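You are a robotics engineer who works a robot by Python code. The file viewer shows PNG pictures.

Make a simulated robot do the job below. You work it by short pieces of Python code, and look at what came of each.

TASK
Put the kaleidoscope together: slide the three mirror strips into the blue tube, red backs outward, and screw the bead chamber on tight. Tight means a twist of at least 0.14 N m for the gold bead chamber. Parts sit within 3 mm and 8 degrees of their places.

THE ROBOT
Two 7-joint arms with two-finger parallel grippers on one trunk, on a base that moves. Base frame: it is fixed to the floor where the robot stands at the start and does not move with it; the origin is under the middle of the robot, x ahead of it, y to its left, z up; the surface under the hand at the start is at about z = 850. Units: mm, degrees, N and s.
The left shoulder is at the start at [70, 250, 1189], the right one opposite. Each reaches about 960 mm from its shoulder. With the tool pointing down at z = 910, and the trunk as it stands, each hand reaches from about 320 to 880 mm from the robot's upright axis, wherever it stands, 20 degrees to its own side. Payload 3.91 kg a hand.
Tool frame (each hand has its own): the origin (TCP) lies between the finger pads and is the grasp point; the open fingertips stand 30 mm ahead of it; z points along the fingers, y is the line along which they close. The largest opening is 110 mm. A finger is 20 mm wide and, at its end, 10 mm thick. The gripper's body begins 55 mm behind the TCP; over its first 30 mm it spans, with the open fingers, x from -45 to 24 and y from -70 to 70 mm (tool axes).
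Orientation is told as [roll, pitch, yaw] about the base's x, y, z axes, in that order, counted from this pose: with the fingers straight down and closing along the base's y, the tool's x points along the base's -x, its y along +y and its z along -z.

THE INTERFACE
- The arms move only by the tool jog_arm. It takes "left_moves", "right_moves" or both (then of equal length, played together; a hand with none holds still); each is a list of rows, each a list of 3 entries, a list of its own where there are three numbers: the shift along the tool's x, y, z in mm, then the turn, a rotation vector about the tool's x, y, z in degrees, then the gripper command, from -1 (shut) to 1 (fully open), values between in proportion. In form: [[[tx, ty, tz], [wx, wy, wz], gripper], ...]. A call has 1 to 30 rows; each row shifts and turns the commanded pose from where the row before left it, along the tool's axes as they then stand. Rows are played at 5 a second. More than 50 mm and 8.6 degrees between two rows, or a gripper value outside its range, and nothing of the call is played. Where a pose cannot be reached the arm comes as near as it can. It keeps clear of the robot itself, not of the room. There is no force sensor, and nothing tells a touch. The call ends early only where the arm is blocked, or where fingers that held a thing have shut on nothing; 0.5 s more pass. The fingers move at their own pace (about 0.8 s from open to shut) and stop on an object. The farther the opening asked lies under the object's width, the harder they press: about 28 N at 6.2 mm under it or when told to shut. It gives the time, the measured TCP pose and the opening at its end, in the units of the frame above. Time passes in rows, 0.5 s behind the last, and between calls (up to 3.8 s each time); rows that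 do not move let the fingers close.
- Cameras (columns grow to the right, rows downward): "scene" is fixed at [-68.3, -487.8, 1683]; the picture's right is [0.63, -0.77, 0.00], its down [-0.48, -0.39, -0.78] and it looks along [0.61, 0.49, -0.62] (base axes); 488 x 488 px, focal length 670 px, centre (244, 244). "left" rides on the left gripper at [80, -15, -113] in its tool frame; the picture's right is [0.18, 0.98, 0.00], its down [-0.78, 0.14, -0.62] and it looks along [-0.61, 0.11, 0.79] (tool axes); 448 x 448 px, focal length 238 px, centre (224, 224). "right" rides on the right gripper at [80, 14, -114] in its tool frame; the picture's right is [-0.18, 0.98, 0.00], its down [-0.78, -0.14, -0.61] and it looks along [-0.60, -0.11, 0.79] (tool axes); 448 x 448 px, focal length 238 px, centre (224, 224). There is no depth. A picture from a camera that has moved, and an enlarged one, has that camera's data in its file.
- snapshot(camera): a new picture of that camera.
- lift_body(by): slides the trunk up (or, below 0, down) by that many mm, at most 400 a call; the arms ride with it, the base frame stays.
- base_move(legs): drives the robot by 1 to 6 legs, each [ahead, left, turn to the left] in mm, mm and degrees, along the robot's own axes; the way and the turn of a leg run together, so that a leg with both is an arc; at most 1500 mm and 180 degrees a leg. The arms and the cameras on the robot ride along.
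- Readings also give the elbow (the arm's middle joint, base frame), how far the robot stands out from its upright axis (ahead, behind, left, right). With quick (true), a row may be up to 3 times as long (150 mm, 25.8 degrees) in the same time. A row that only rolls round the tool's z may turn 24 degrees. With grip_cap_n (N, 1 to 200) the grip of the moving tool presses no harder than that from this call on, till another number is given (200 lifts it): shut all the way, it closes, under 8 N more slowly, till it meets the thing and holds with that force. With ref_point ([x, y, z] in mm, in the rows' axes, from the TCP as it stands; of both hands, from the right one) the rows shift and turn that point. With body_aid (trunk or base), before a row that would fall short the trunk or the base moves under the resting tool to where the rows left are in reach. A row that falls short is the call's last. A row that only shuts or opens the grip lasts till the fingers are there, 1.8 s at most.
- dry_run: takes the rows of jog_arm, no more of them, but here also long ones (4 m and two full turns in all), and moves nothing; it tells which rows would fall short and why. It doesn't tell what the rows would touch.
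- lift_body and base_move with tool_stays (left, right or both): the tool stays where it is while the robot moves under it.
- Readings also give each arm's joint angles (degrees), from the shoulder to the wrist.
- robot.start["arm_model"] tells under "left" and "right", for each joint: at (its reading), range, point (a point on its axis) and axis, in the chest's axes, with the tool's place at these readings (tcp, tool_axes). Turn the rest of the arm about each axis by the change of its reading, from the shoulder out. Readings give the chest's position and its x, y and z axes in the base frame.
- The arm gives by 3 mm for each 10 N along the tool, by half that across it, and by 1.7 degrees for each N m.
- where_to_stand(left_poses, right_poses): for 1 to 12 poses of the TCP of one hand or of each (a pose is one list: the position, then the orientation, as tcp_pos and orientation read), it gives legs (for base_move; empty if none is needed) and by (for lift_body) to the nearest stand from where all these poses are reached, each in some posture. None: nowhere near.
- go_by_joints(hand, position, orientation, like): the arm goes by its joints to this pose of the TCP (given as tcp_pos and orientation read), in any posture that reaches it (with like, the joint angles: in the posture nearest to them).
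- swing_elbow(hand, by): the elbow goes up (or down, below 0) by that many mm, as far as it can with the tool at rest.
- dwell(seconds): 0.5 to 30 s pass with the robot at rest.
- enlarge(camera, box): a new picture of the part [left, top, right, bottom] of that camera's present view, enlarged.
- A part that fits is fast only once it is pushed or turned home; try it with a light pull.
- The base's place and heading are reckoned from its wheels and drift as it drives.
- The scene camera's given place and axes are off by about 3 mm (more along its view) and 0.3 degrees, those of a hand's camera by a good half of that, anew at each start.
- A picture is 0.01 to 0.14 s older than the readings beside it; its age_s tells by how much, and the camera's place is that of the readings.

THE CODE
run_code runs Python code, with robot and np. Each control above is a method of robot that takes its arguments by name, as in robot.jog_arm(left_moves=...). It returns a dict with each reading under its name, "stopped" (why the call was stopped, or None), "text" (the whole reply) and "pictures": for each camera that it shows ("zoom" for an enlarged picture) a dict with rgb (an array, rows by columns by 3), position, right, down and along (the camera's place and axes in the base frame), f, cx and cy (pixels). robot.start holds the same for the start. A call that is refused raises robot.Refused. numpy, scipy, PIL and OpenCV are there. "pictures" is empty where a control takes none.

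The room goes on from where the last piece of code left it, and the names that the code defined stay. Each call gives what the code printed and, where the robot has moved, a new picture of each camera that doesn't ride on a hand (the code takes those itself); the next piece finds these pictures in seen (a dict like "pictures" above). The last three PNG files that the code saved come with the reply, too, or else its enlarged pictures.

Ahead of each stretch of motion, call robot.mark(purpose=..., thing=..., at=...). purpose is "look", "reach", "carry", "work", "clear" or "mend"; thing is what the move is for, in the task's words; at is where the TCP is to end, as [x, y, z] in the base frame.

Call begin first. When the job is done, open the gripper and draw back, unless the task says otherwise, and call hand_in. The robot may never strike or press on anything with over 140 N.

Request:
begin()

```text
The code runs in /workdir/runs/start0.
time: 0.0
left_tcp_pos: [81.1, 262.0, 550.5]
left_orientation: [0.8, -5.1, -12.4]
left_grip_width: 110.0
left_joint angles: [-54.1, 14.2, -8.3, 114.6, 0.2, -54.1, 4.0]
left_elbow: [-233.2, 346.8, 945.8]
right_tcp_pos: [491.1, -261.6, 1190.0]
right_orientation: [0.0, 0.0, 0.0]
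right_grip_width: 110.1
right_joint angles: [94.8, 51.8, -64.9, 112.6, -75.1, 115.2, -115.2]
right_elbow: [329.6, -552.2, 1221.9]
trunk travel left (down, up): [-624.0, 316.0]
robot x, y, heading: [1.9, 0.4, 0.1]
stands out: [544.0, 314.0, 412.0, 635.0]
chest position: [2.4, 0.1, 1188.9]
chest axes: [[1.0, 0.0, -0.0014], [0.0, 1.0, 0.0005], [0.0014, -0.0005, 1.0]]
at 0 s; pictures: scene
```

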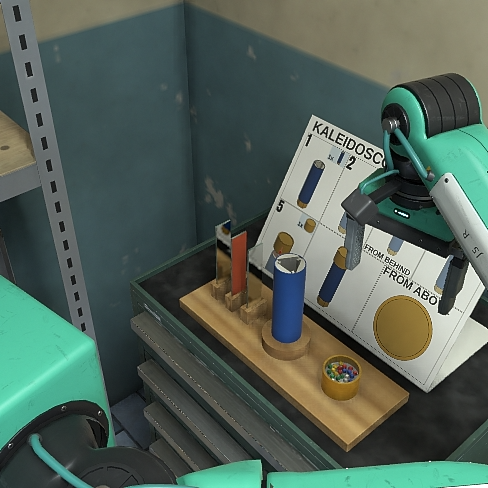

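```python
print(robot.start.keys())
print(robot.start['text'])
print(robot.start['arm_model'])
from PIL import Image
def save(p,name,scale=1):
    im=Image.fromarray(p['rgb'])
    if scale!=1: im=im.resize((int(im.width*scale),int(im.height*scale)),Image.LANCZOS)
    im.save(name)
z1=robot.enlarge(camera='scene',box=[195,205,325,335])['pictures']['zoom']
z2=robot.enlarge(camera='scene',box=[260,100,488,400])['pictures']['zoom']
r0=robot.snapshot(camera='right')['pictures']['right']
save(z1,'a.png');save(z2,'b.png');save(r0,'c.png',2)
for p in (z1,z2,r0): print({k:(v if k!='rgb' else v.shape) for k,v in p.items()})
```

```text
dict_keys(['stopped', 'text', 'time', 'left_tcp_pos', 'left_orientation', 'left_grip_width', 'left_joint angles', 'left_elbow', 'right_tcp_pos', 'right_orientation', 'right_grip_width', 'right_joint angles', 'right_elbow', 'trunk travel left (down, up)', 'robot x, y, heading', 'stands out', 'chest position', 'chest axes', 'pictures', 'arm_model'])
time: 0.0
left_tcp_pos: [81.1, 262.0, 550.5]
left_orientation: [0.8, -5.1, -12.4]
left_grip_width: 110.0
left_joint angles: [-54.1, 14.2, -8.3, 114.6, 0.2, -54.1, 4.0]
left_elbow: [-233.2, 346.8, 945.8]
right_tcp_pos: [491.1, -261.6, 1190.0]
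right_orientation: [0.0, 0.0, 0.0]
right_grip_width: 110.1
right_joint angles: [94.8, 51.8, -64.9, 112.6, -75.1, 115.2, -115.2]
right_elbow: [329.6, -552.2, 1221.9]
trunk travel left (down, up): [-624.0, 316.0]
robot x, y, heading: [1.9, 0.4, 0.1]
stands out: [544.0, 314.0, 412.0, 635.0]
chest position: [2.4, 0.1, 1188.9]
chest axes: [[1.0, 0.0, -0.0014], [0.0, 1.0, 0.0005], [0.0014, -0.0005, 1.0]]
{'left': {'at': [-54.12, 14.19, -8.32, 114.59, 0.17, -54.12, 3.98], 'range': [[-66.0, 170.0], [-23.0, 147.0], [-147.0, 147.0], [2.0, 144.0], [-164.0, 164.0], [-115.0, 115.0], [-172.0, 172.0]], 'point': [[68.4, 175.0, 0.3], [68.4, 250.6, 0.3], [-25.8, 280.0, -68.0], [-234.5, 345.8, -243.9], [-146.0, 321.9, -321.5], [62.5, 264.0, -449.9], [67.6, 263.8, -504.6]], 'axis': [[0.0, -1.0, 0.0005], [0.5872, -0.0004, -0.8094], [0.7847, -0.2449, 0.5694], [-0.2813, -0.9593, -0.0249], [-0.8288, 0.2298, 0.5102], [-0.2799, -0.9598, -0.0223], [-0.0932, 0.004, 0.9956]], 'slides': [False, False, False, False, False, False, False], 'tcp': [80.2, 263.3, -639.1], 'tool_axes': [[-0.9726, 0.2135, -0.0919], [0.2129, 0.9769, 0.016], [0.0932, -0.004, -0.9956]]}, 'right': {'at': [94.79, 51.76, -64.88, 112.58, -75.11, 115.17, -115.16], 'range': [[-66.0, 170.0], [-23.0, 147.0], [-147.0, 147.0], [2.0, 144.0], [-164.0, 164.0], [-115.0, 115.0], [-172.0, 172.0]], 'point': [[68.4, -173.8, 0.5], [68.4, -249.4, 0.6], [142.4, -343.6, 6.9], [328.5, -552.3, 31.4], [390.6, -465.5, 86.5], [487.2, -259.3, 193.6], [487.3, -259.4, 138.6]], 'axis': [[0.0, -1.0, 0.0005], [0.0848, -0.0005, -0.9964], [0.6168, -0.7853, 0.0529], [-0.409, -0.2623, 0.874], [0.3841, 0.8193, 0.4257], [-0.9051, 0.4253, -0.0019], [0.0019, -0.0004, -1.0]], 'slides': [False, False, False, False, False, False, False], 'tcp': [487.6, -259.4, 3.6], 'tool_axes':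 [[-1.0, 0.0002, -0.0019], [0.0002, 1.0, -0.0004], [0.0019, -0.0004, -1.0]]}}
{'position': array([ -68.3, -487.8, 1683. ]), 'right': array([ 0.6324, -0.7746,  0.    ]), 'down': array([-0.4836, -0.3948, -0.7812]), 'along': array([ 0.6051,  0.4941, -0.6243]), 'f': 2516.5, 'cx': 183.9, 'cy': 146.4, 'age_s': 0.099, 'rgb': (488, 488, 3)}
{'position': array([ -68.3, -487.8, 1683. ]), 'right': array([ 0.6324, -0.7746,  0.    ]), 'down': array([-0.4836, -0.3948, -0.7812]), 'along': array([ 0.6051,  0.4941, -0.6243]), 'f': 1090.5, 'cx': 91.1, 'cy': 234.2, 'age_s': 0.099, 'rgb': (488, 488, 3)}
{'position': array([ 411. , -246. , 1302.7]), 'right': array([0.1786, 0.984 , 0.0013]), 'down': array([ 0.7762, -0.1416,  0.6144]), 'along': array([ 0.6047, -0.1087, -0.789 ]), 'f': 237.7, 'cx': 224.0, 'cy': 224.0, 'age_s': 0.115, 'rgb': (448, 448, 3)}
at 0 s; pictures: a.png, b.png, c.png
```

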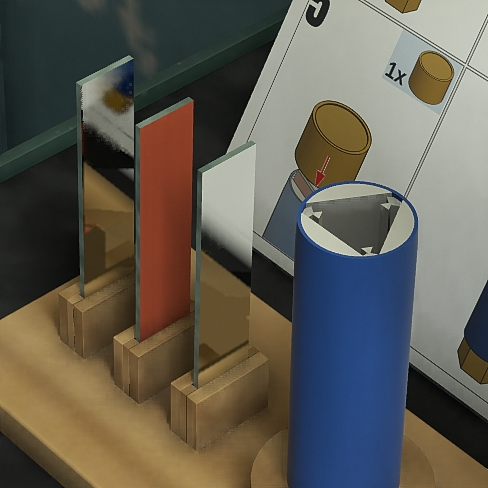

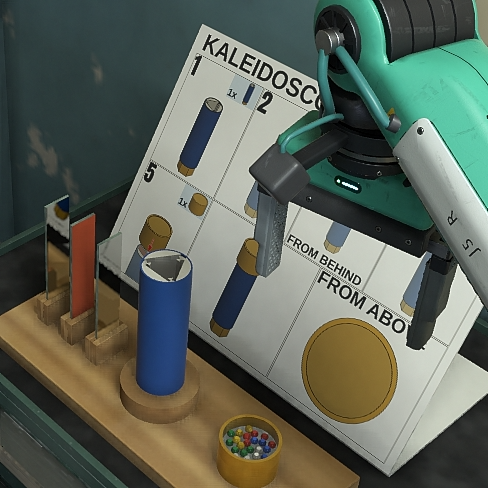

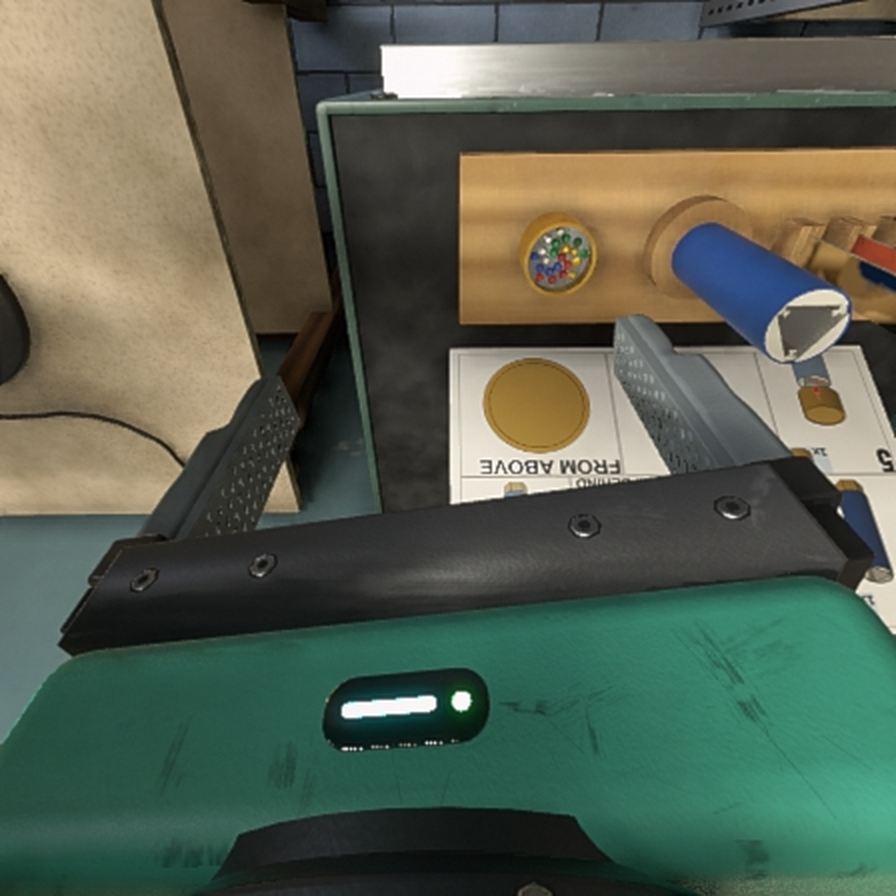

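```python
def Z(cam,box,name=None,scale=2):
    p=robot.enlarge(camera=cam,box=box)['pictures']['zoom']
    if name: save(p,name,scale)
    return p
s_tube=Z('scene',[264,240,314,290],'a.png')
s_ch=Z('scene',[311,345,373,407],'b.png')
s_sheet=Z('scene',[250,190,380,320],'c.png')
```

```text
at 0 s; pictures: a.png, b.png, c.png
```

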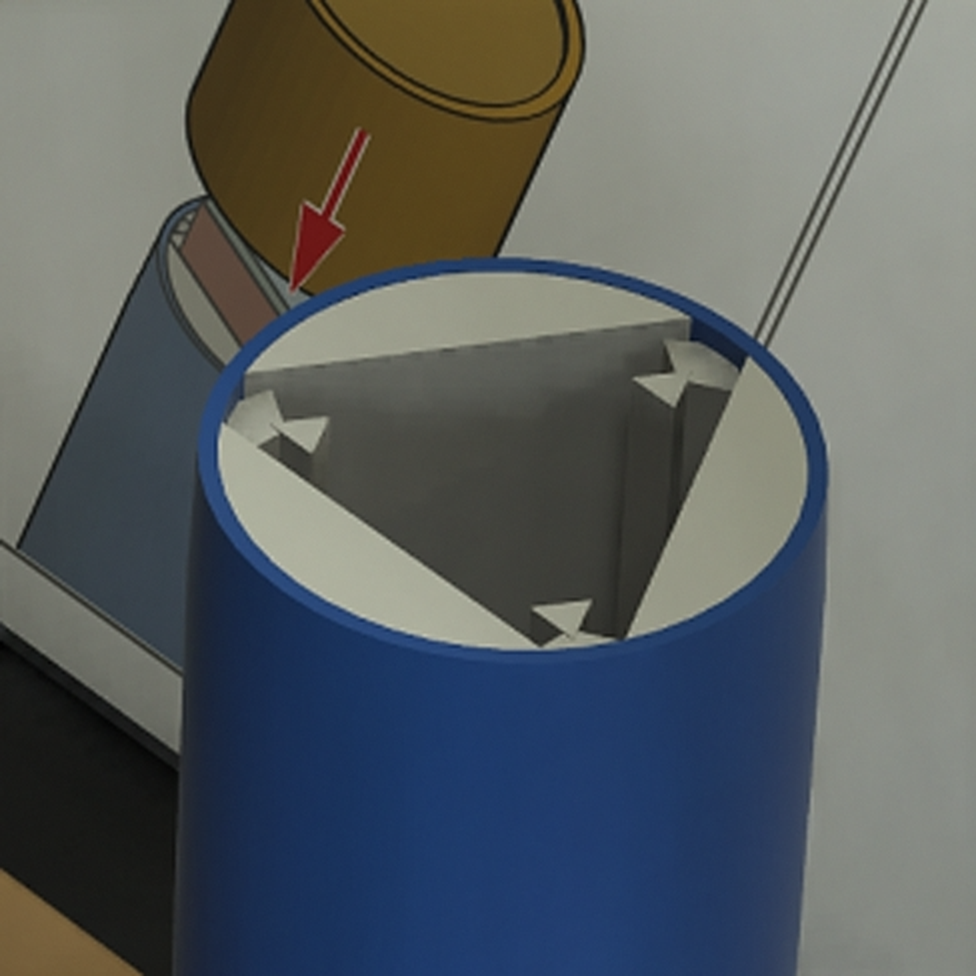

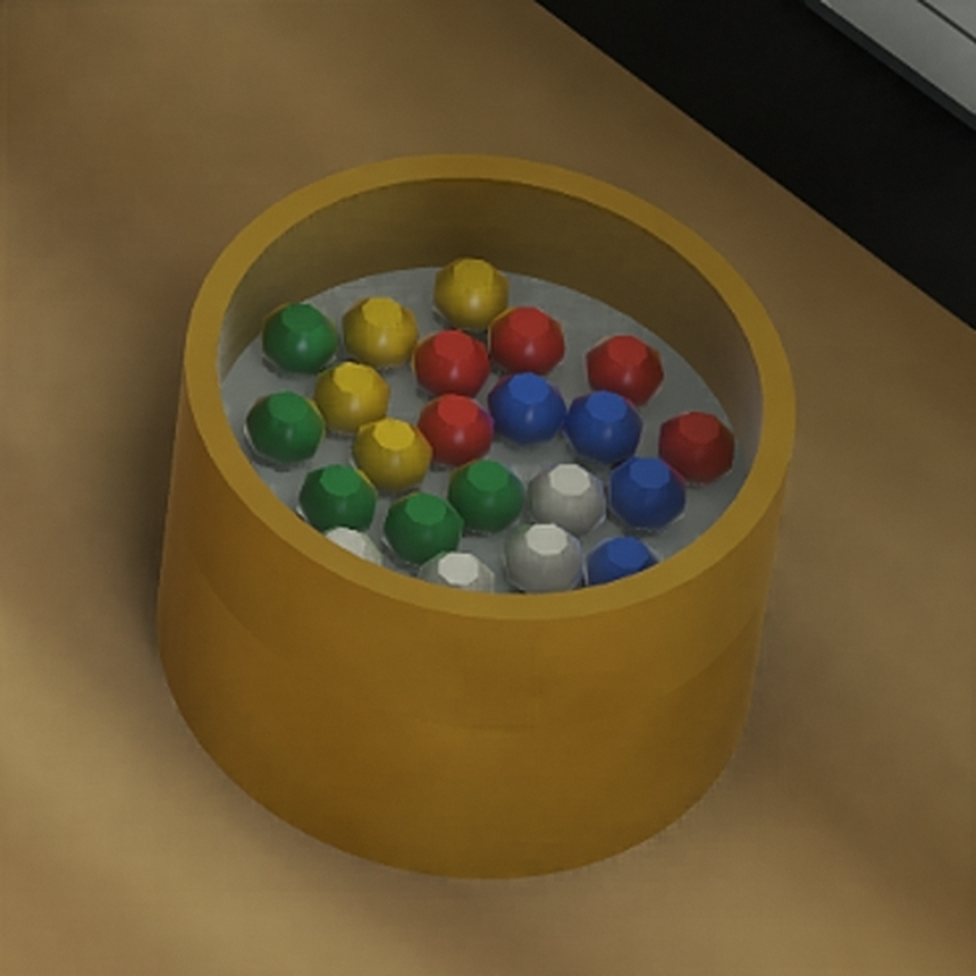

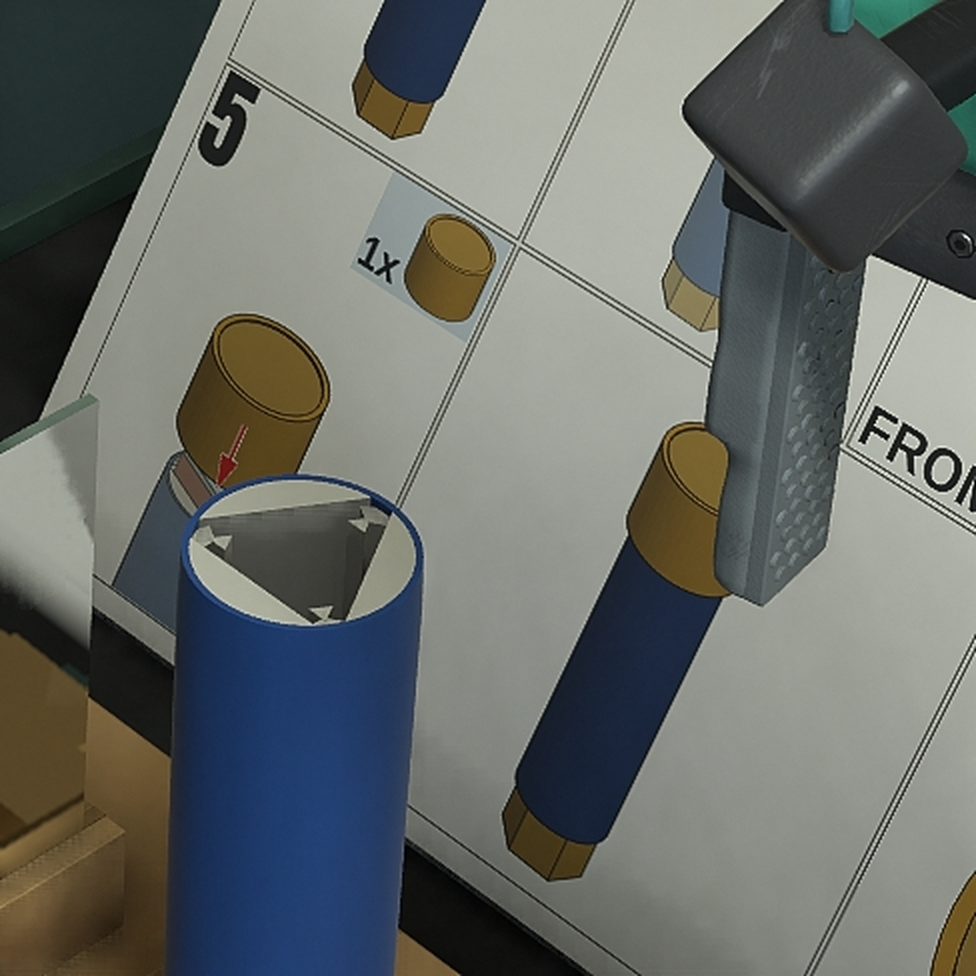

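```python
r_tube=Z('right',[372,130,436,194],'a.png')
r_ch=Z('right',[248,95,312,159],'b.png')
r_rack=Z('right',[318,70,448,200],'c.png')
```

```text
at 0 s; pictures: a.png, b.png, c.png
```

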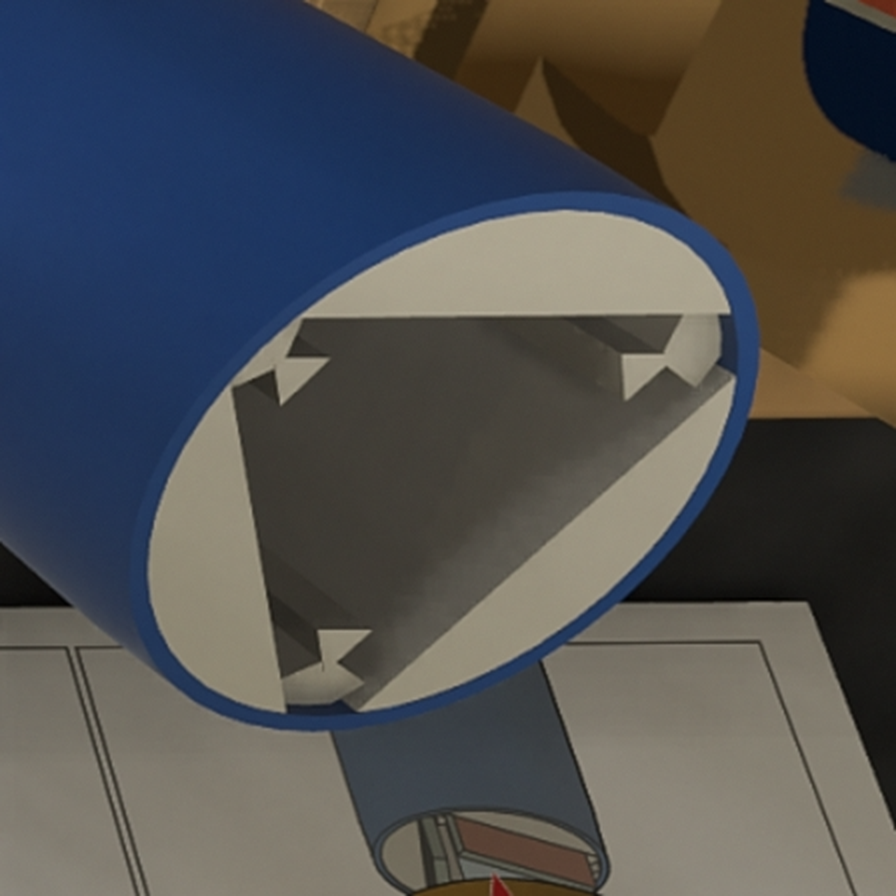

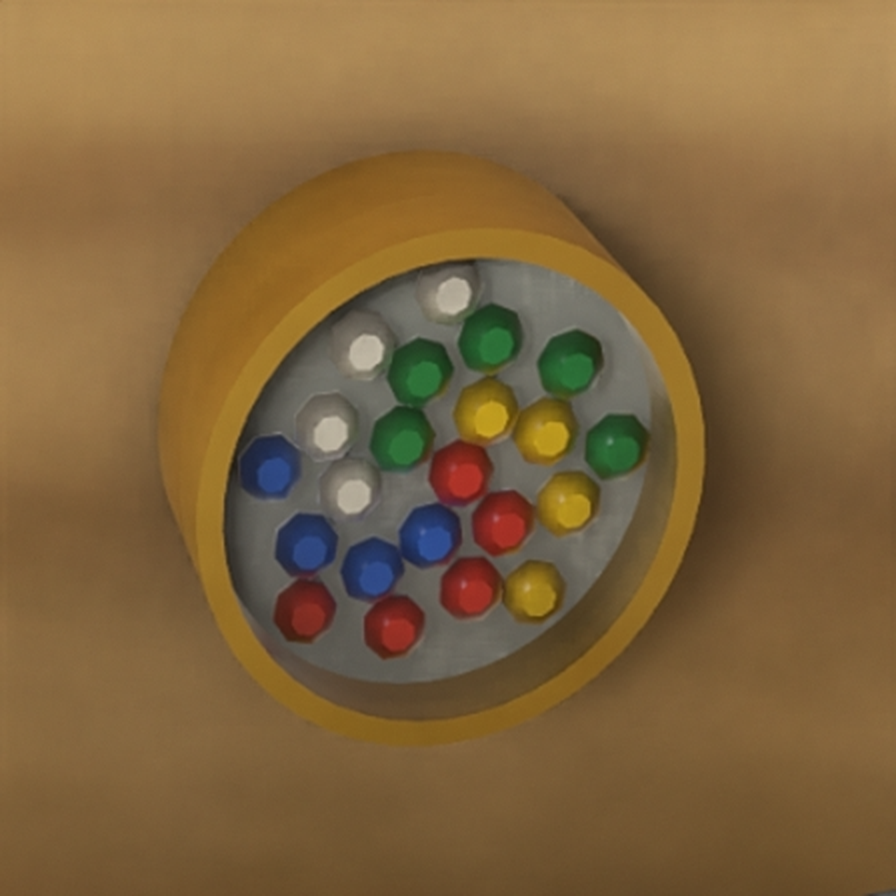

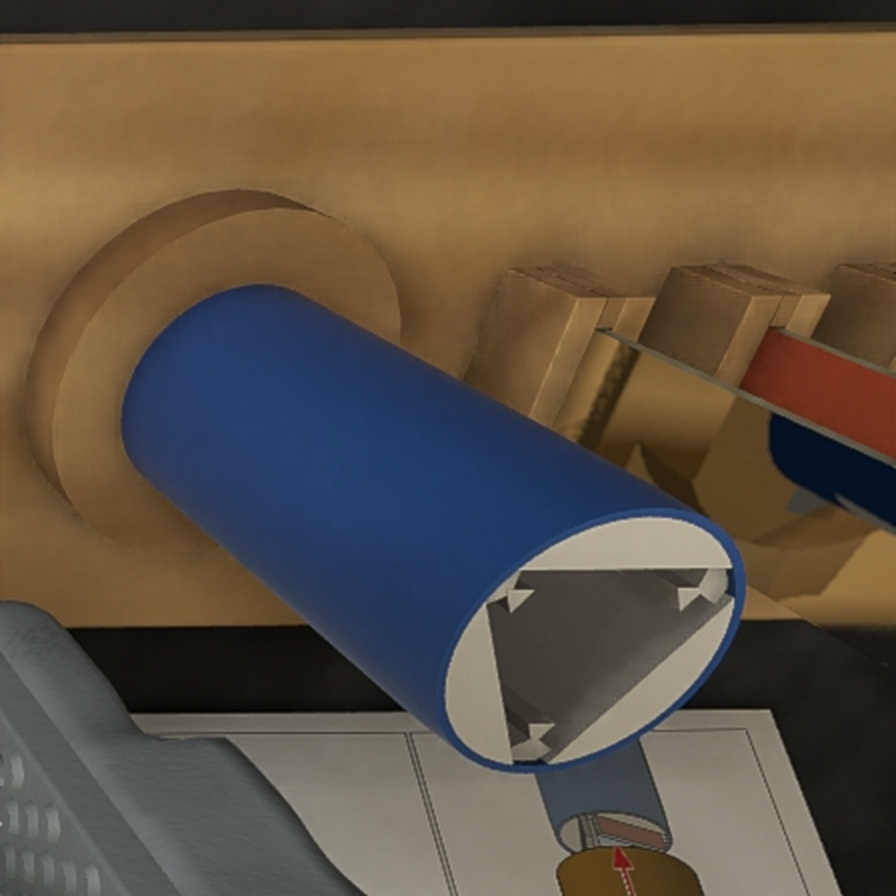

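```python
import numpy as np
np.set_printoptions(precision=2,suppress=True,linewidth=150)
def ray(p,u,v,s=1):
    # u,v in a picture scaled by s (pixel-edge coordinates)
    u=u/s;v=v/s
    d=np.array(p['along'])+(u-p['cx'])/p['f']*np.array(p['right'])+(v-p['cy'])/p['f']*np.array(p['down'])
    return np.array(p['position'],float),d/np.linalg.norm(d)
def proj(p,X,s=1):
    d=np.array(X,float)-p['position']
    z=d@p['along']
    return np.stack([(d@p['right'])/z*p['f']+p['cx'],(d@p['down'])/z*p['f']+p['cy']],-1)*s
def tri(*rays):
    A=np.zeros((3,3));b=np.zeros(3)
    for o,d in rays:
        M=np.eye(3)-np.outer(d,d);A+=M;b+=M@o
    X=np.linalg.solve(A,b)
    return X,[float(np.linalg.norm(np.cross(X-o,d))) for o,d in rays]
def onz(p,u,v,z,s=1):
    o,d=ray(p,u,v,s);return o+d*(z-o[2])/d[2]
pairs=[((245,375),(735,377)),((690,318),(358,711)),((750,358),(286,712)),((625,640),(232,387)),((543,646),(302,319)),((222,422),(731,314))]
P=[]
for a,b in pairs:
    X,e=tri(ray(s_tube,*a,2),ray(r_tube,*b,2));P.append(X);print(X,e)
P=np.array(P);c=P.mean(0);print(c,np.linalg.norm((P-c)[:,:2],axis=1))
for i in (0,2,4):
    d=P[i+1]-P[i];m=(P[i]+P[i+1])/2-c;print(np.linalg.norm(d),np.degrees(np.arctan2(d[1],d[0])),np.linalg.norm(m),np.degrees(np.arctan2(m[1],m[0])))
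print('rails')
for a,b in [((328,417),(623,399)),((313,452),(622,354)),((275,428),(664,354)),((634,379),(371,630)),((675,405),(319,630)),((591,600),(280,404)),((531,610),(330,358))]:
    X,e=tri(ray(s_tube,*a,2),ray(r_tube,*b,2));print(X-c,e)
print('chamber', tri(ray(s_ch,490,386,2),ray(r_ch,450,487,2)))
for p in (s_tube,r_tube): print({k:(v if k!='rgb' else v.shape) for k,v in p.items()})
s_r1=Z('scene',[208,212,272,276],'a.png')
s_r2=Z('scene',[205,268,273,336],'b.png')
l0=robot.snapshot(camera='left')['pictures']['left'];save(l0,'c.png',1)
```

```text
[ 556.23  -40.11 1041.79] [0.6142512298841633, 0.6142512298840715]
[ 582.42  -62.97 1042.57] [0.6176026695048975, 0.6176026695049591]
[ 581.3   -69.29 1042.71] [0.7004003347175404, 0.7004003347176684]
[ 550.4   -79.82 1040.83] [0.745325677764982, 0.7453256777648948]
[ 544.64  -76.45 1042.22] [0.6774512931288412, 0.6774512931288776]
[ 550.39  -42.33 1042.05] [0.5767064725449075, 0.5767064725448565]
[ 560.9   -61.83 1042.03] [22.21 21.55 21.72 20.83 21.87 22.14]
34.76319706936996 -41.11868946157448 13.301435030315279 50.67538822936261
32.69310903278431 -161.18989799353662 13.6583755785519 -68.73869425870473
34.59724213060403 80.41833443969918 13.601289814966725 169.67549273543727
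rails
[-3.34 14.66 -1.74] [0.4460870976194794, 0.44608709761931314]
[-7.81 12.84 -1.2 ] [0.5589906950423997, 0.5589906950422739]
[-6.57 17.2  -2.18] [0.359757395613052, 0.35975739561292813]
[14.64 -0.89 -1.19] [0.6495812447031168, 0.6495812447031427]
[13.66 -5.45 -0.83] [0.5714209161580189, 0.5714209161580678]
[ -7.88 -13.15  -1.81] [0.5783026632718664, 0.5783026632718382]
[-11.09  -9.9   -2.32] [0.6802990433491138, 0.6802990433492374]
chamber (array([ 540.87, -178.56,  909.14]), [1.2674682409808016, 1.2674682409808666])
{'position': array([ -68.3, -487.8, 1683. ]), 'right': array([ 0.63, -0.77,  0.  ]), 'down': array([-0.48, -0.39, -0.78]), 'along': array([ 0.61,  0.49, -0.62]), 'f': 6543.0, 'cx': -195.2, 'cy': 39.0, 'age_s': 0.099, 'rgb': (488, 488, 3)}
{'position': array([ 411. , -246. , 1302.7]), 'right': array([0.18, 0.98, 0.  ]), 'down': array([ 0.78, -0.14,  0.61]), 'along': array([ 0.6 , -0.11, -0.79]), 'f': 1663.6, 'cx': -1036.0, 'cy': 658.0, 'age_s': 0.115, 'rgb': (448, 448, 3)}
at 0 s; pictures: a.png, b.png, c.png
```

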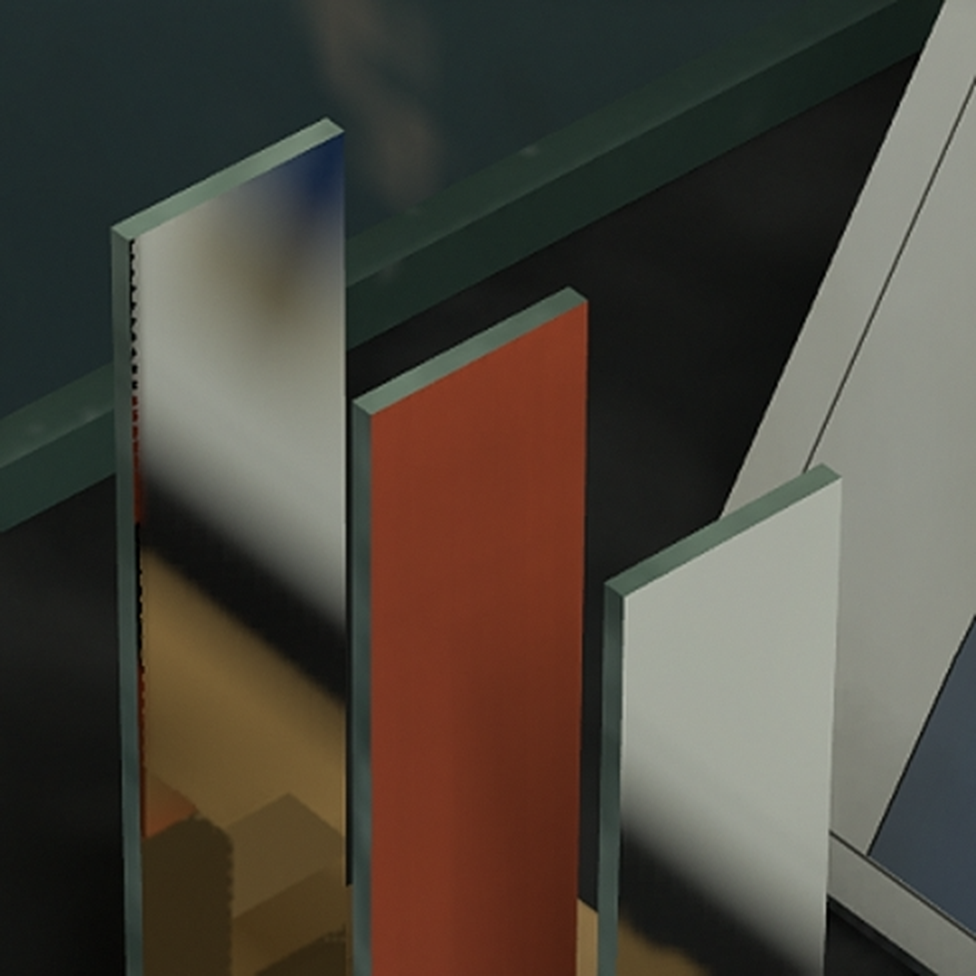

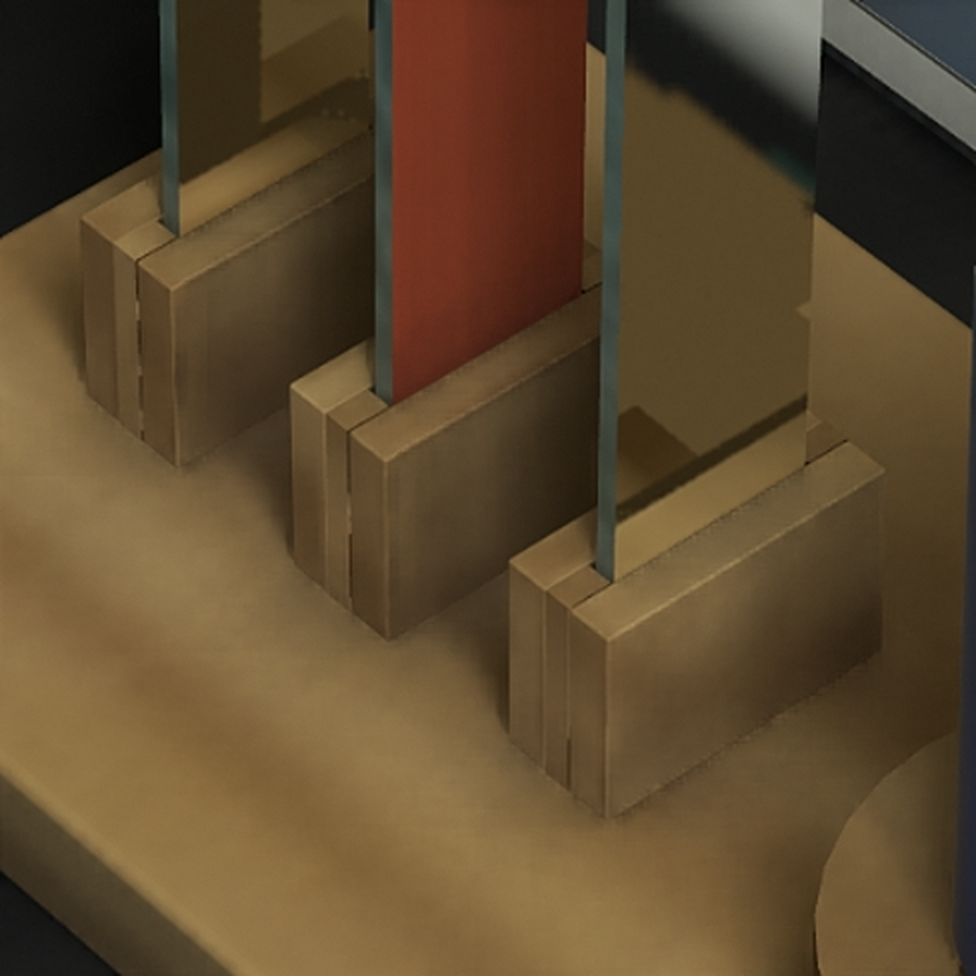

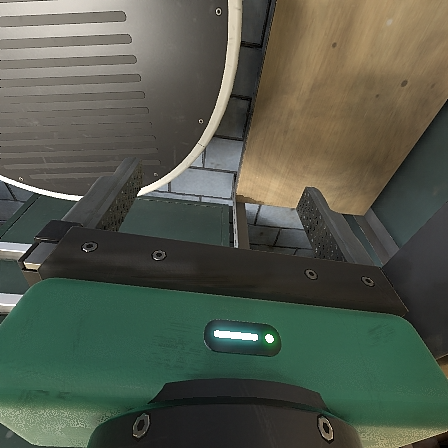

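```python
r_r2=Z('right',[384,95,448,159],'a.png')
for a,b in [((609,641),(580,297)),((387,461),(755,295)),((608,818),(507,269)),((511,562),(655,297)),((291,385),(830,294)),((390,638),(672,268)),((614,582),(598,329)),((393,405),(772,327))]:
    print(tri(ray(s_r2,*a,2),ray(r_rack,*b,2)))
sc0=robot.start['pictures']['scene']
s_all=Z('scene',[160,200,420,460],'b.png')
```

```text
(array([550.6 ,  11.04, 903.48]), [0.9307667931230109, 0.9307667931230266])
(array([556.89,  49.49, 904.25]), [0.8266851101433568, 0.8266851101432906])
(array([551.34,  11.57, 873.46]), [0.7666100615072802, 0.7666100615074375])
(array([553.71,  28.07, 903.25]), [0.8150630319972036, 0.8150630319971777])
(array([559.89,  66.68, 903.89]), [0.6003245104067604, 0.600324510406502])
(array([558.05,  50.48, 873.73]), [0.803427730831703, 0.8034277308316381])
(array([558.54,  16.79, 903.55]), [1.0451010745183902, 1.045101074518369])
(array([564.8 ,  55.33, 904.31]), [1.034478494131424, 1.0344784941312677])
at 0 s; pictures: a.png, b.png
```

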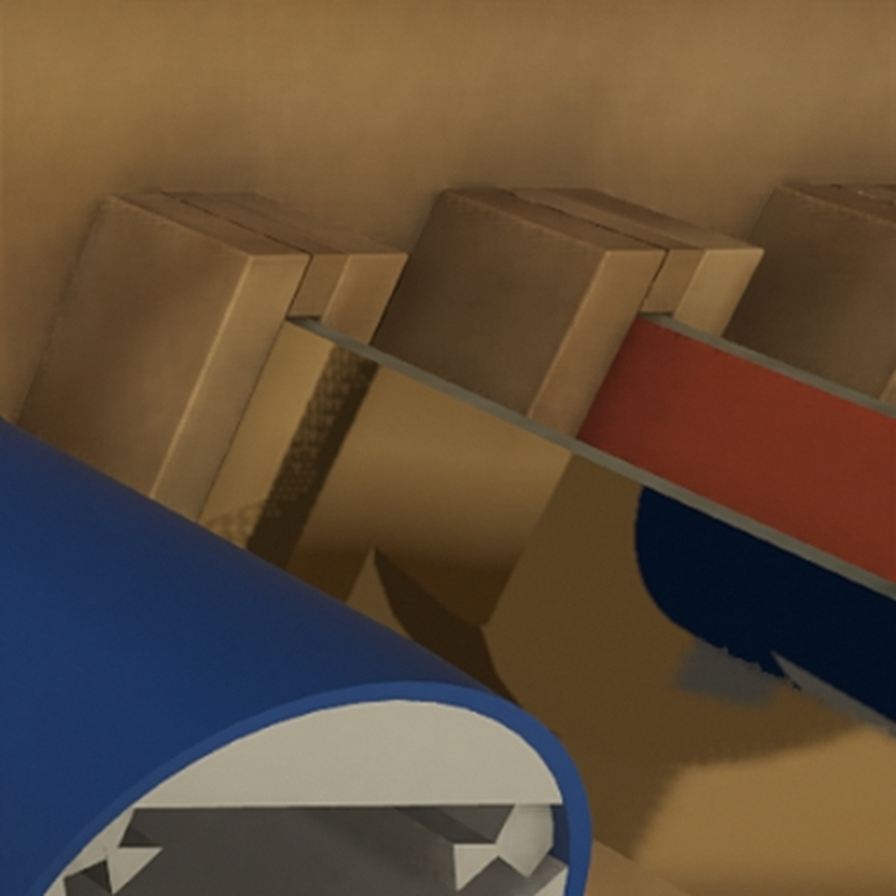

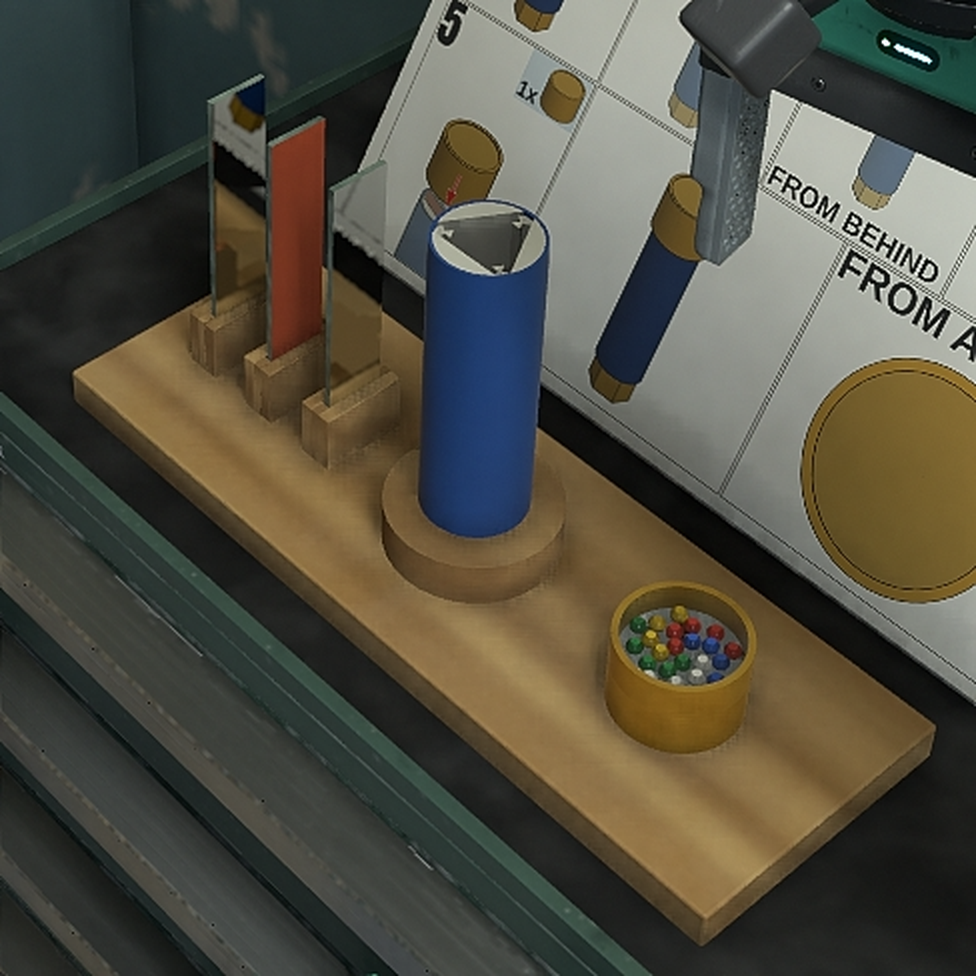

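```python
up=np.array([0,0,1.])
print(tri(ray(s_r1,625,597,2),(np.array([558.54,16.79,903]),up)))
print(tri(ray(s_r1,372,414,2),(np.array([564.8,55.33,903]),up)))
b1=onz(s_r2,614,582,903.7,2);b2=onz(s_r2,393,405,903.7,2);b3=onz(s_r2,180,237,903.7,2)
print(b1,b2,b3, onz(s_r2,806,463,903.7,2), onz(s_r2,582,291,903.7,2))
for b,t in ((b1,(625,597)),(b2,(372,414)),(b3,(130,240))): print(tri(ray(s_r1,*t,2),(b,up)))
tops=[[(625,597),(841,478),(823,463),(606,582)],[(372,414),(588,301),(570,287),(353,400)],[(130,240),(345,131),(327,117),(112,227)]]
for t in tops:
    Q=np.array([onz(s_r1,*q,1015,2) for q in t]);d=Q[1]-Q[0]
    print(Q.mean(0),np.linalg.norm(d),np.linalg.norm(Q[3]-Q[0]),np.degrees(np.arctan2(d[1],d[0])))
# board corners
for q in [(73,372),(704,918),(935,727)]: print(onz(s_all,*q,873.5,2))
print(tri(ray(s_all,704,918,2),ray(r0,460,153,2)),tri(ray(s_all,935,727,2),ray(r0,460,324,2)))
# sheet
print('sheet corner',tri(ray(sc0,427,393),ray(r0,449,348,2)))
print(tri(ray(sc0,243,268),ray(r0,861,346,2)))
for z in (1000,1050,1100,1150): print(onz(sc0,312,115,z))
# chamber
for q in [(186,350),(795,420),(470,154),(520,618)]: print(onz(s_ch,*q,909.1,2))
print(tri(ray(s_ch,490,877,2),(onz(s_ch,520,618,909.1,2),up)))
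```

```text
(array([ 559.2 ,   15.97, 1025.78]), [1.0485313014139337, 1.0485313014138948])
(array([ 565.41,   54.61, 1026.39]), [0.946788889225225, 0.9467888892253026])
[557.91  15.45 903.7 ] [564.65  54.5  903.7 ] [571.06  93.42 903.7 ] [587.7   10.55 903.7 ] [594.24  49.78 903.7 ]
(array([ 558.37,   14.89, 1026.86]), [0.7206800975701657, 0.7206800975699862])
(array([ 565.09,   53.98, 1026.9 ]), [0.6815671404712295, 0.6815671404712358])
(array([ 571.53,   92.9 , 1027.06]), [0.70352776873873, 0.7035277687388393])
[ 585.34   22.34 1015.  ] 30.099953591069205 3.135047710399994 -9.86064830578738
[ 592.15   62.15 1015.  ] 30.097470088200282 3.1472583233093534 -10.224302948103611
[ 598.95  101.95 1015.  ] 30.210651866818633 3.077853161442081 -10.054303594809918
[524.81 142.72 873.5 ]
[ 458.25 -245.9   873.5 ]
[ 593.38 -269.63  873.5 ]
(array([ 458.17, -245.15,  873.07]), [0.7111630997590862, 0.7111630997590072]) (array([ 597.66, -267.82,  867.81]), [0.42477928500379963, 0.4247792850038026])
sheet corner (array([ 628.36, -284.37,  852.55]), [0.9662841467263722, 0.96628414672642])
(array([728.94, 168.36, 803.02]), [6.036024125051984, 6.036024125051655])
[1030.17  220.45 1000.  ]
[ 949.75  168.6  1050.  ]
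[ 869.34  116.75 1100.  ]
[ 788.92   64.9  1150.  ]
[ 526.86 -154.77  909.1 ]
[ 556.19 -204.37  909.1 ]
[ 565.03 -162.24  909.1 ]
[ 519.47 -197.09  909.1 ]
(array([ 519.62, -197.39,  871.33]), [0.32820939928446136, 0.328209399284505])
at 0 s; pictures: none, as the robot has not moved
```

```python
poses=[[574,14,1045,0,0,-10],[587,92,1045,0,0,-10],[587,92,1225,0,0,-10],[568,-53,1225,0,0,-40],[568,-53,1070,0,0,-40],[565,-72,1225,0,0,20],[565,-72,1070,0,0,20],[550,-60,1225,0,0,80],[550,-60,1070,0,0,80],[541,-179,910,0,0,60],[561,-62,1070,0,0,-90]]
w=robot.where_to_stand(right_poses=poses);print(w['text'])
print({k:(v if k!='rgb' else v.shape) for k,v in l0.items()})
for z in (0,100,200,300,400):
    print(z,onz(l0,238,200,z),onz(l0,268,0,z),onz(l0,360,215,z),onz(l0,448,100,z))
print('post scene')
for z in (0,300,600,900,1200,1400): print(z,onz(sc0,20,0,z),onz(sc0,50,190,z),onz(sc0,82,330,z))
print('post right')
for z in (0,100,200,300): print(z,onz(r0,705,12,z,2))
Z('left',[200,0,448,248],'a.png');Z('scene',[0,0,244,244],'b.png',1.5);Z('right',[298,0,448,150],'c.png',1.5)
```

```text
legs: [[75.0, 0.0, 0.0]]
by: 0.0
{'position': array([ -9.7, 265.5, 654.8]), 'right': array([0.03, 1.  , 0.  ]), 'down': array([ 0.73, -0.03,  0.68]), 'along': array([ 0.68, -0.02, -0.73]), 'f': 237.7, 'cx': 224.0, 'cy': 224.0, 'age_s': 0.094, 'rgb': (448, 448, 3)}
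0 [492.79 297.     0.  ] [ -7.86 354.38   0.  ] [577.39 742.58   0.  ] [193.54 828.05   0.  ]
100 [416.05 292.19 100.  ] [ -8.14 340.8  100.  ] [487.73 669.72 100.  ] [162.5  742.14 100.  ]
200 [339.31 287.38 200.  ] [ -8.42 327.23 200.  ] [398.07 596.86 200.  ] [131.47 656.23 200.  ]
300 [262.57 282.57 300.  ] [ -8.7  313.66 300.  ] [308.41 524.   300.  ] [100.43 570.31 300.  ]
400 [185.83 277.76 400.  ] [ -8.99 300.08 400.  ] [218.75 451.15 400.  ] [ 69.39 484.4  400.  ]
post scene
0 [2752.48 3950.76    0.  ] [1313.93 1760.86    0.  ] [838.22 977.12  -0.  ]
300 [2249.67 3159.58  300.  ] [1067.54 1360.03  300.  ] [676.63 716.   300.  ]
600 [1746.85 2368.39  600.  ] [821.15 959.2  600.  ] [515.04 454.87 600.  ]
900 [1244.04 1577.2   900.  ] [574.77 558.37 900.  ] [353.45 193.74 900.  ]
1200 [ 741.23  786.01 1200.  ] [ 328.38  157.54 1200.  ] [ 191.86  -67.39 1200.  ]
1400 [ 406.02  258.55 1400.  ] [ 164.12 -109.68 1400.  ] [  84.13 -241.47 1400.  ]
post right
0 [400.77 287.03   0.  ]
100 [401.55 246.11 100.  ]
200 [402.34 205.2  200.  ]
300 [403.12 164.28 300.  ]
at 0 s; pictures: scene, a.png, b.png, c.png
```

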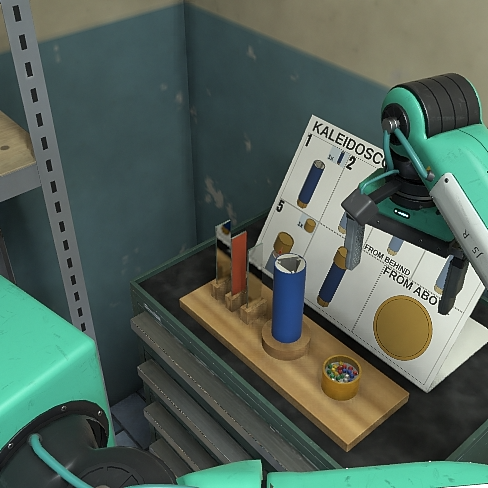

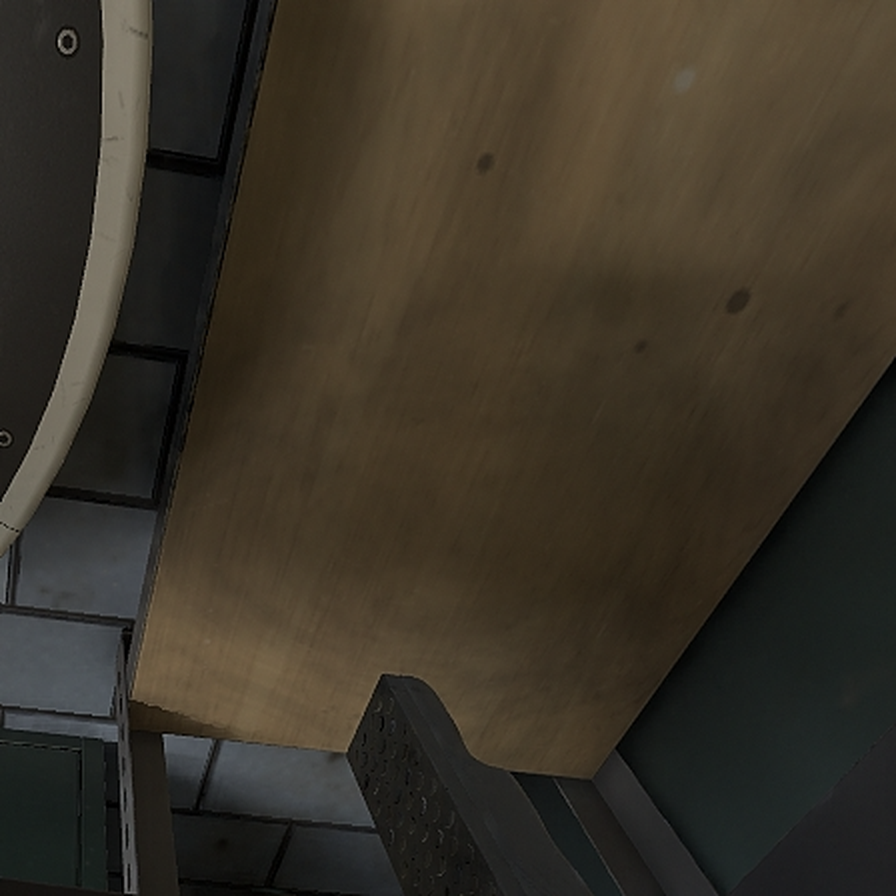

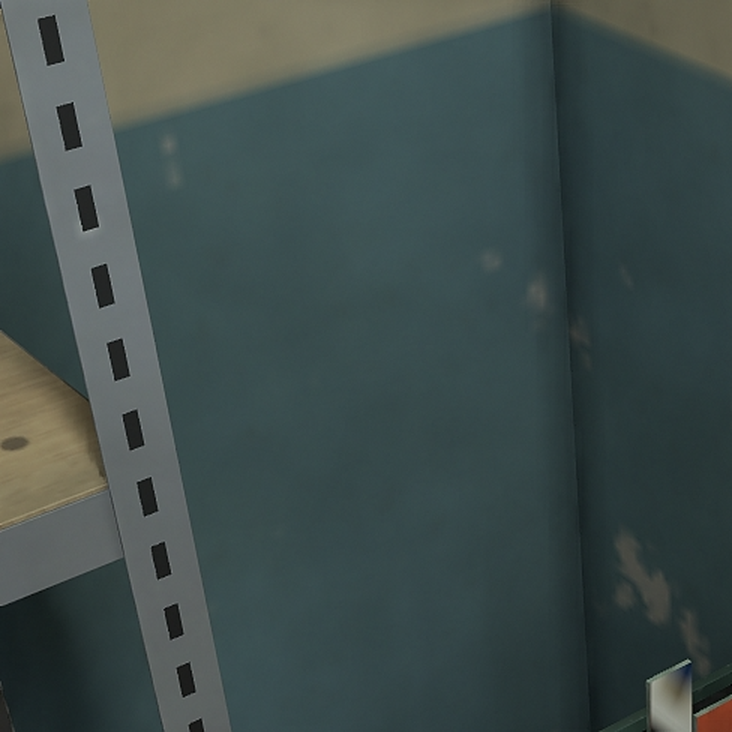

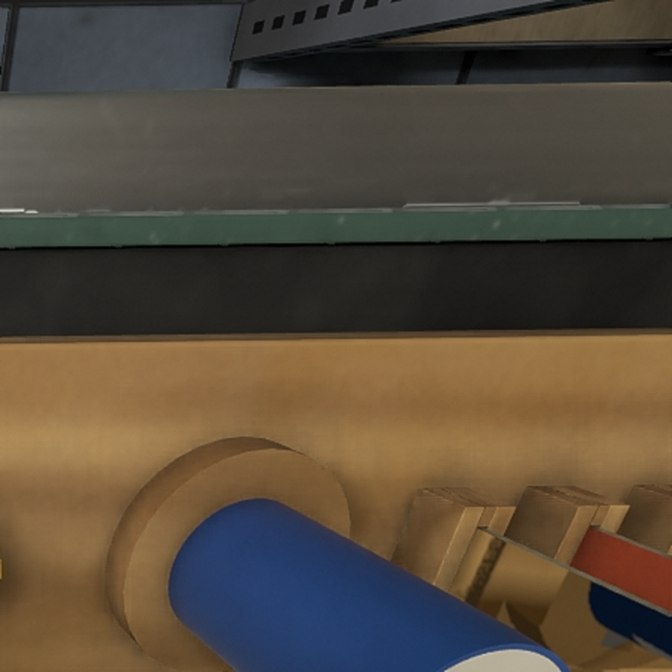

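```python
from scipy.spatial.transform import Rotation as Ro
R0=np.diag([-1.,1,-1])
def Rm(o): return Ro.from_euler('xyz',o,degrees=True).as_matrix()@R0
def rows_from(p0,o0,poses):
    rows=[];p=np.array(p0,float);R=Rm(o0)
    for q,o,g in poses:
        R2=Rm(o);q=np.array(q,float)
        rows.append([(R.T@(q-p)).tolist(),Ro.from_matrix(R.T@R2).as_rotvec(degrees=True).tolist(),float(g)])
        p,R=q,R2
    return rows
def G(w): return w/55-1
cmd=dict(p=np.array(robot.start['right_tcp_pos'],float),o=np.array([0,0,0.]),g=1.0)
def dry(lst):
    r=robot.dry_run(right_moves=rows_from(cmd['p'],cmd['o'],[(q[:3],[0,0,q[3]],0) for q in lst]));print(r['text'])
dry([[574,14,1100,-10],[574,14,1045,-10],[574,14,1215,-10],[568,-53,1220,-40],[568,-53,1070,-40],[568,-53,1110,-40],[580,53,1100,-10],[580,53,1045,-10],[580,53,1150,-10],[572,0,1220,5],[565,-72,1220,20],[565,-72,1070,20],[565,-72,1110,20],[575,0,1110,-90],[587,92,1100,-190],[587,92,1045,-190],[587,92,1130,-190],[565,0,1220,-140],[550,-60,1220,-100],[550,-60,1070,-100],[550,-60,1110,-100],[541,-179,1100,-50],[541,-179,915,-100]])
am=robot.start['arm_model']['right']
def fk(q,chest=np.array([2.4,0.1,1188.9])):
    T=np.eye(4);pts=[]
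    for i in range(7):
        a=np.array(am['axis'][i]);pt=np.array(am['point'][i])
        pts.append(T[:3,:3]@pt+T[:3,3]+chest)
        R=Ro.from_rotvec(a/np.linalg.norm(a)*np.radians(q[i]-am['at'][i])).as_matrix()
        M=np.eye(4);M[:3,:3]=R;M[:3,3]=pt-R@pt;T=T@M
    return T[:3,:3]@am['tcp']+T[:3,3]+chest,T[:3,:3]@np.array(am['tool_axes']).T,pts
from scipy.optimize import least_squares
def ik(p,yaw,ez,q0=am['at']):
    def f(q):
        x,R,pts=fk(q);return np.r_[x-p,Ro.from_matrix(R.T@Rm([0,0,yaw])).as_rotvec()*300,pts[3][2]-ez]
    s=least_squares(f,q0);return s.x,s.cost,fk(s.x)[2][3]
for ez in (1250,1300,1350,1400): print(ik(np.array([550,-60,1220]),0,ez))
for ez in (1120,1200,1300): print(ik(np.array([561,-62,1075]),0,ez))
Z('scene',[262,246,292,276],'a.png',1.5);Z('right',[390,180,426,216],'b.png',1.5)
```

```text
every row is in reach
(array([  97.92,   21.31,  -67.12,   92.79,  -80.43,  115.11, -104.86]), np.float64(3.872466048768571e-26), array([ 445.31, -377.46, 1250.  ]))
(array([ 106.51,   23.74,  -78.98,   92.79,  -73.3 ,  106.4 , -107.03]), np.float64(1.0264458354839235e-25), array([ 428.14, -392.25, 1300.  ]))
(array([ 115.51,   24.45,  -91.17,   92.79,  -66.13,   98.08, -110.18]), np.float64(2.8797013934869223e-25), array([ 406.81, -396.51, 1350.  ]))
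(array([ 124.79,   23.33, -103.77,   92.79,  -58.28,   89.92, -114.48]), np.float64(3.898634825700983e-20), array([ 381.12, -389.73, 1400.  ]))
(array([  77.95,   21.86,  -63.11,   99.17,  -98.18,  113.52, -107.04]), np.float64(4.4148604764066636e-24), array([ 442.28, -381.72, 1120.  ]))
(array([  91.01,   25.85,  -80.18,   99.17,  -87.35,   99.98, -106.36]), np.float64(4.1592309293809084e-26), array([ 439.19, -405.92, 1200.  ]))
(array([ 107.96,   25.57, -101.87,   99.17,  -74.5 ,   83.75, -108.94]), np.float64(3.121660829483904e-23), array([ 423.13, -404.21, 1300.  ]))
at 0 s; pictures: scene, a.png, b.png
```

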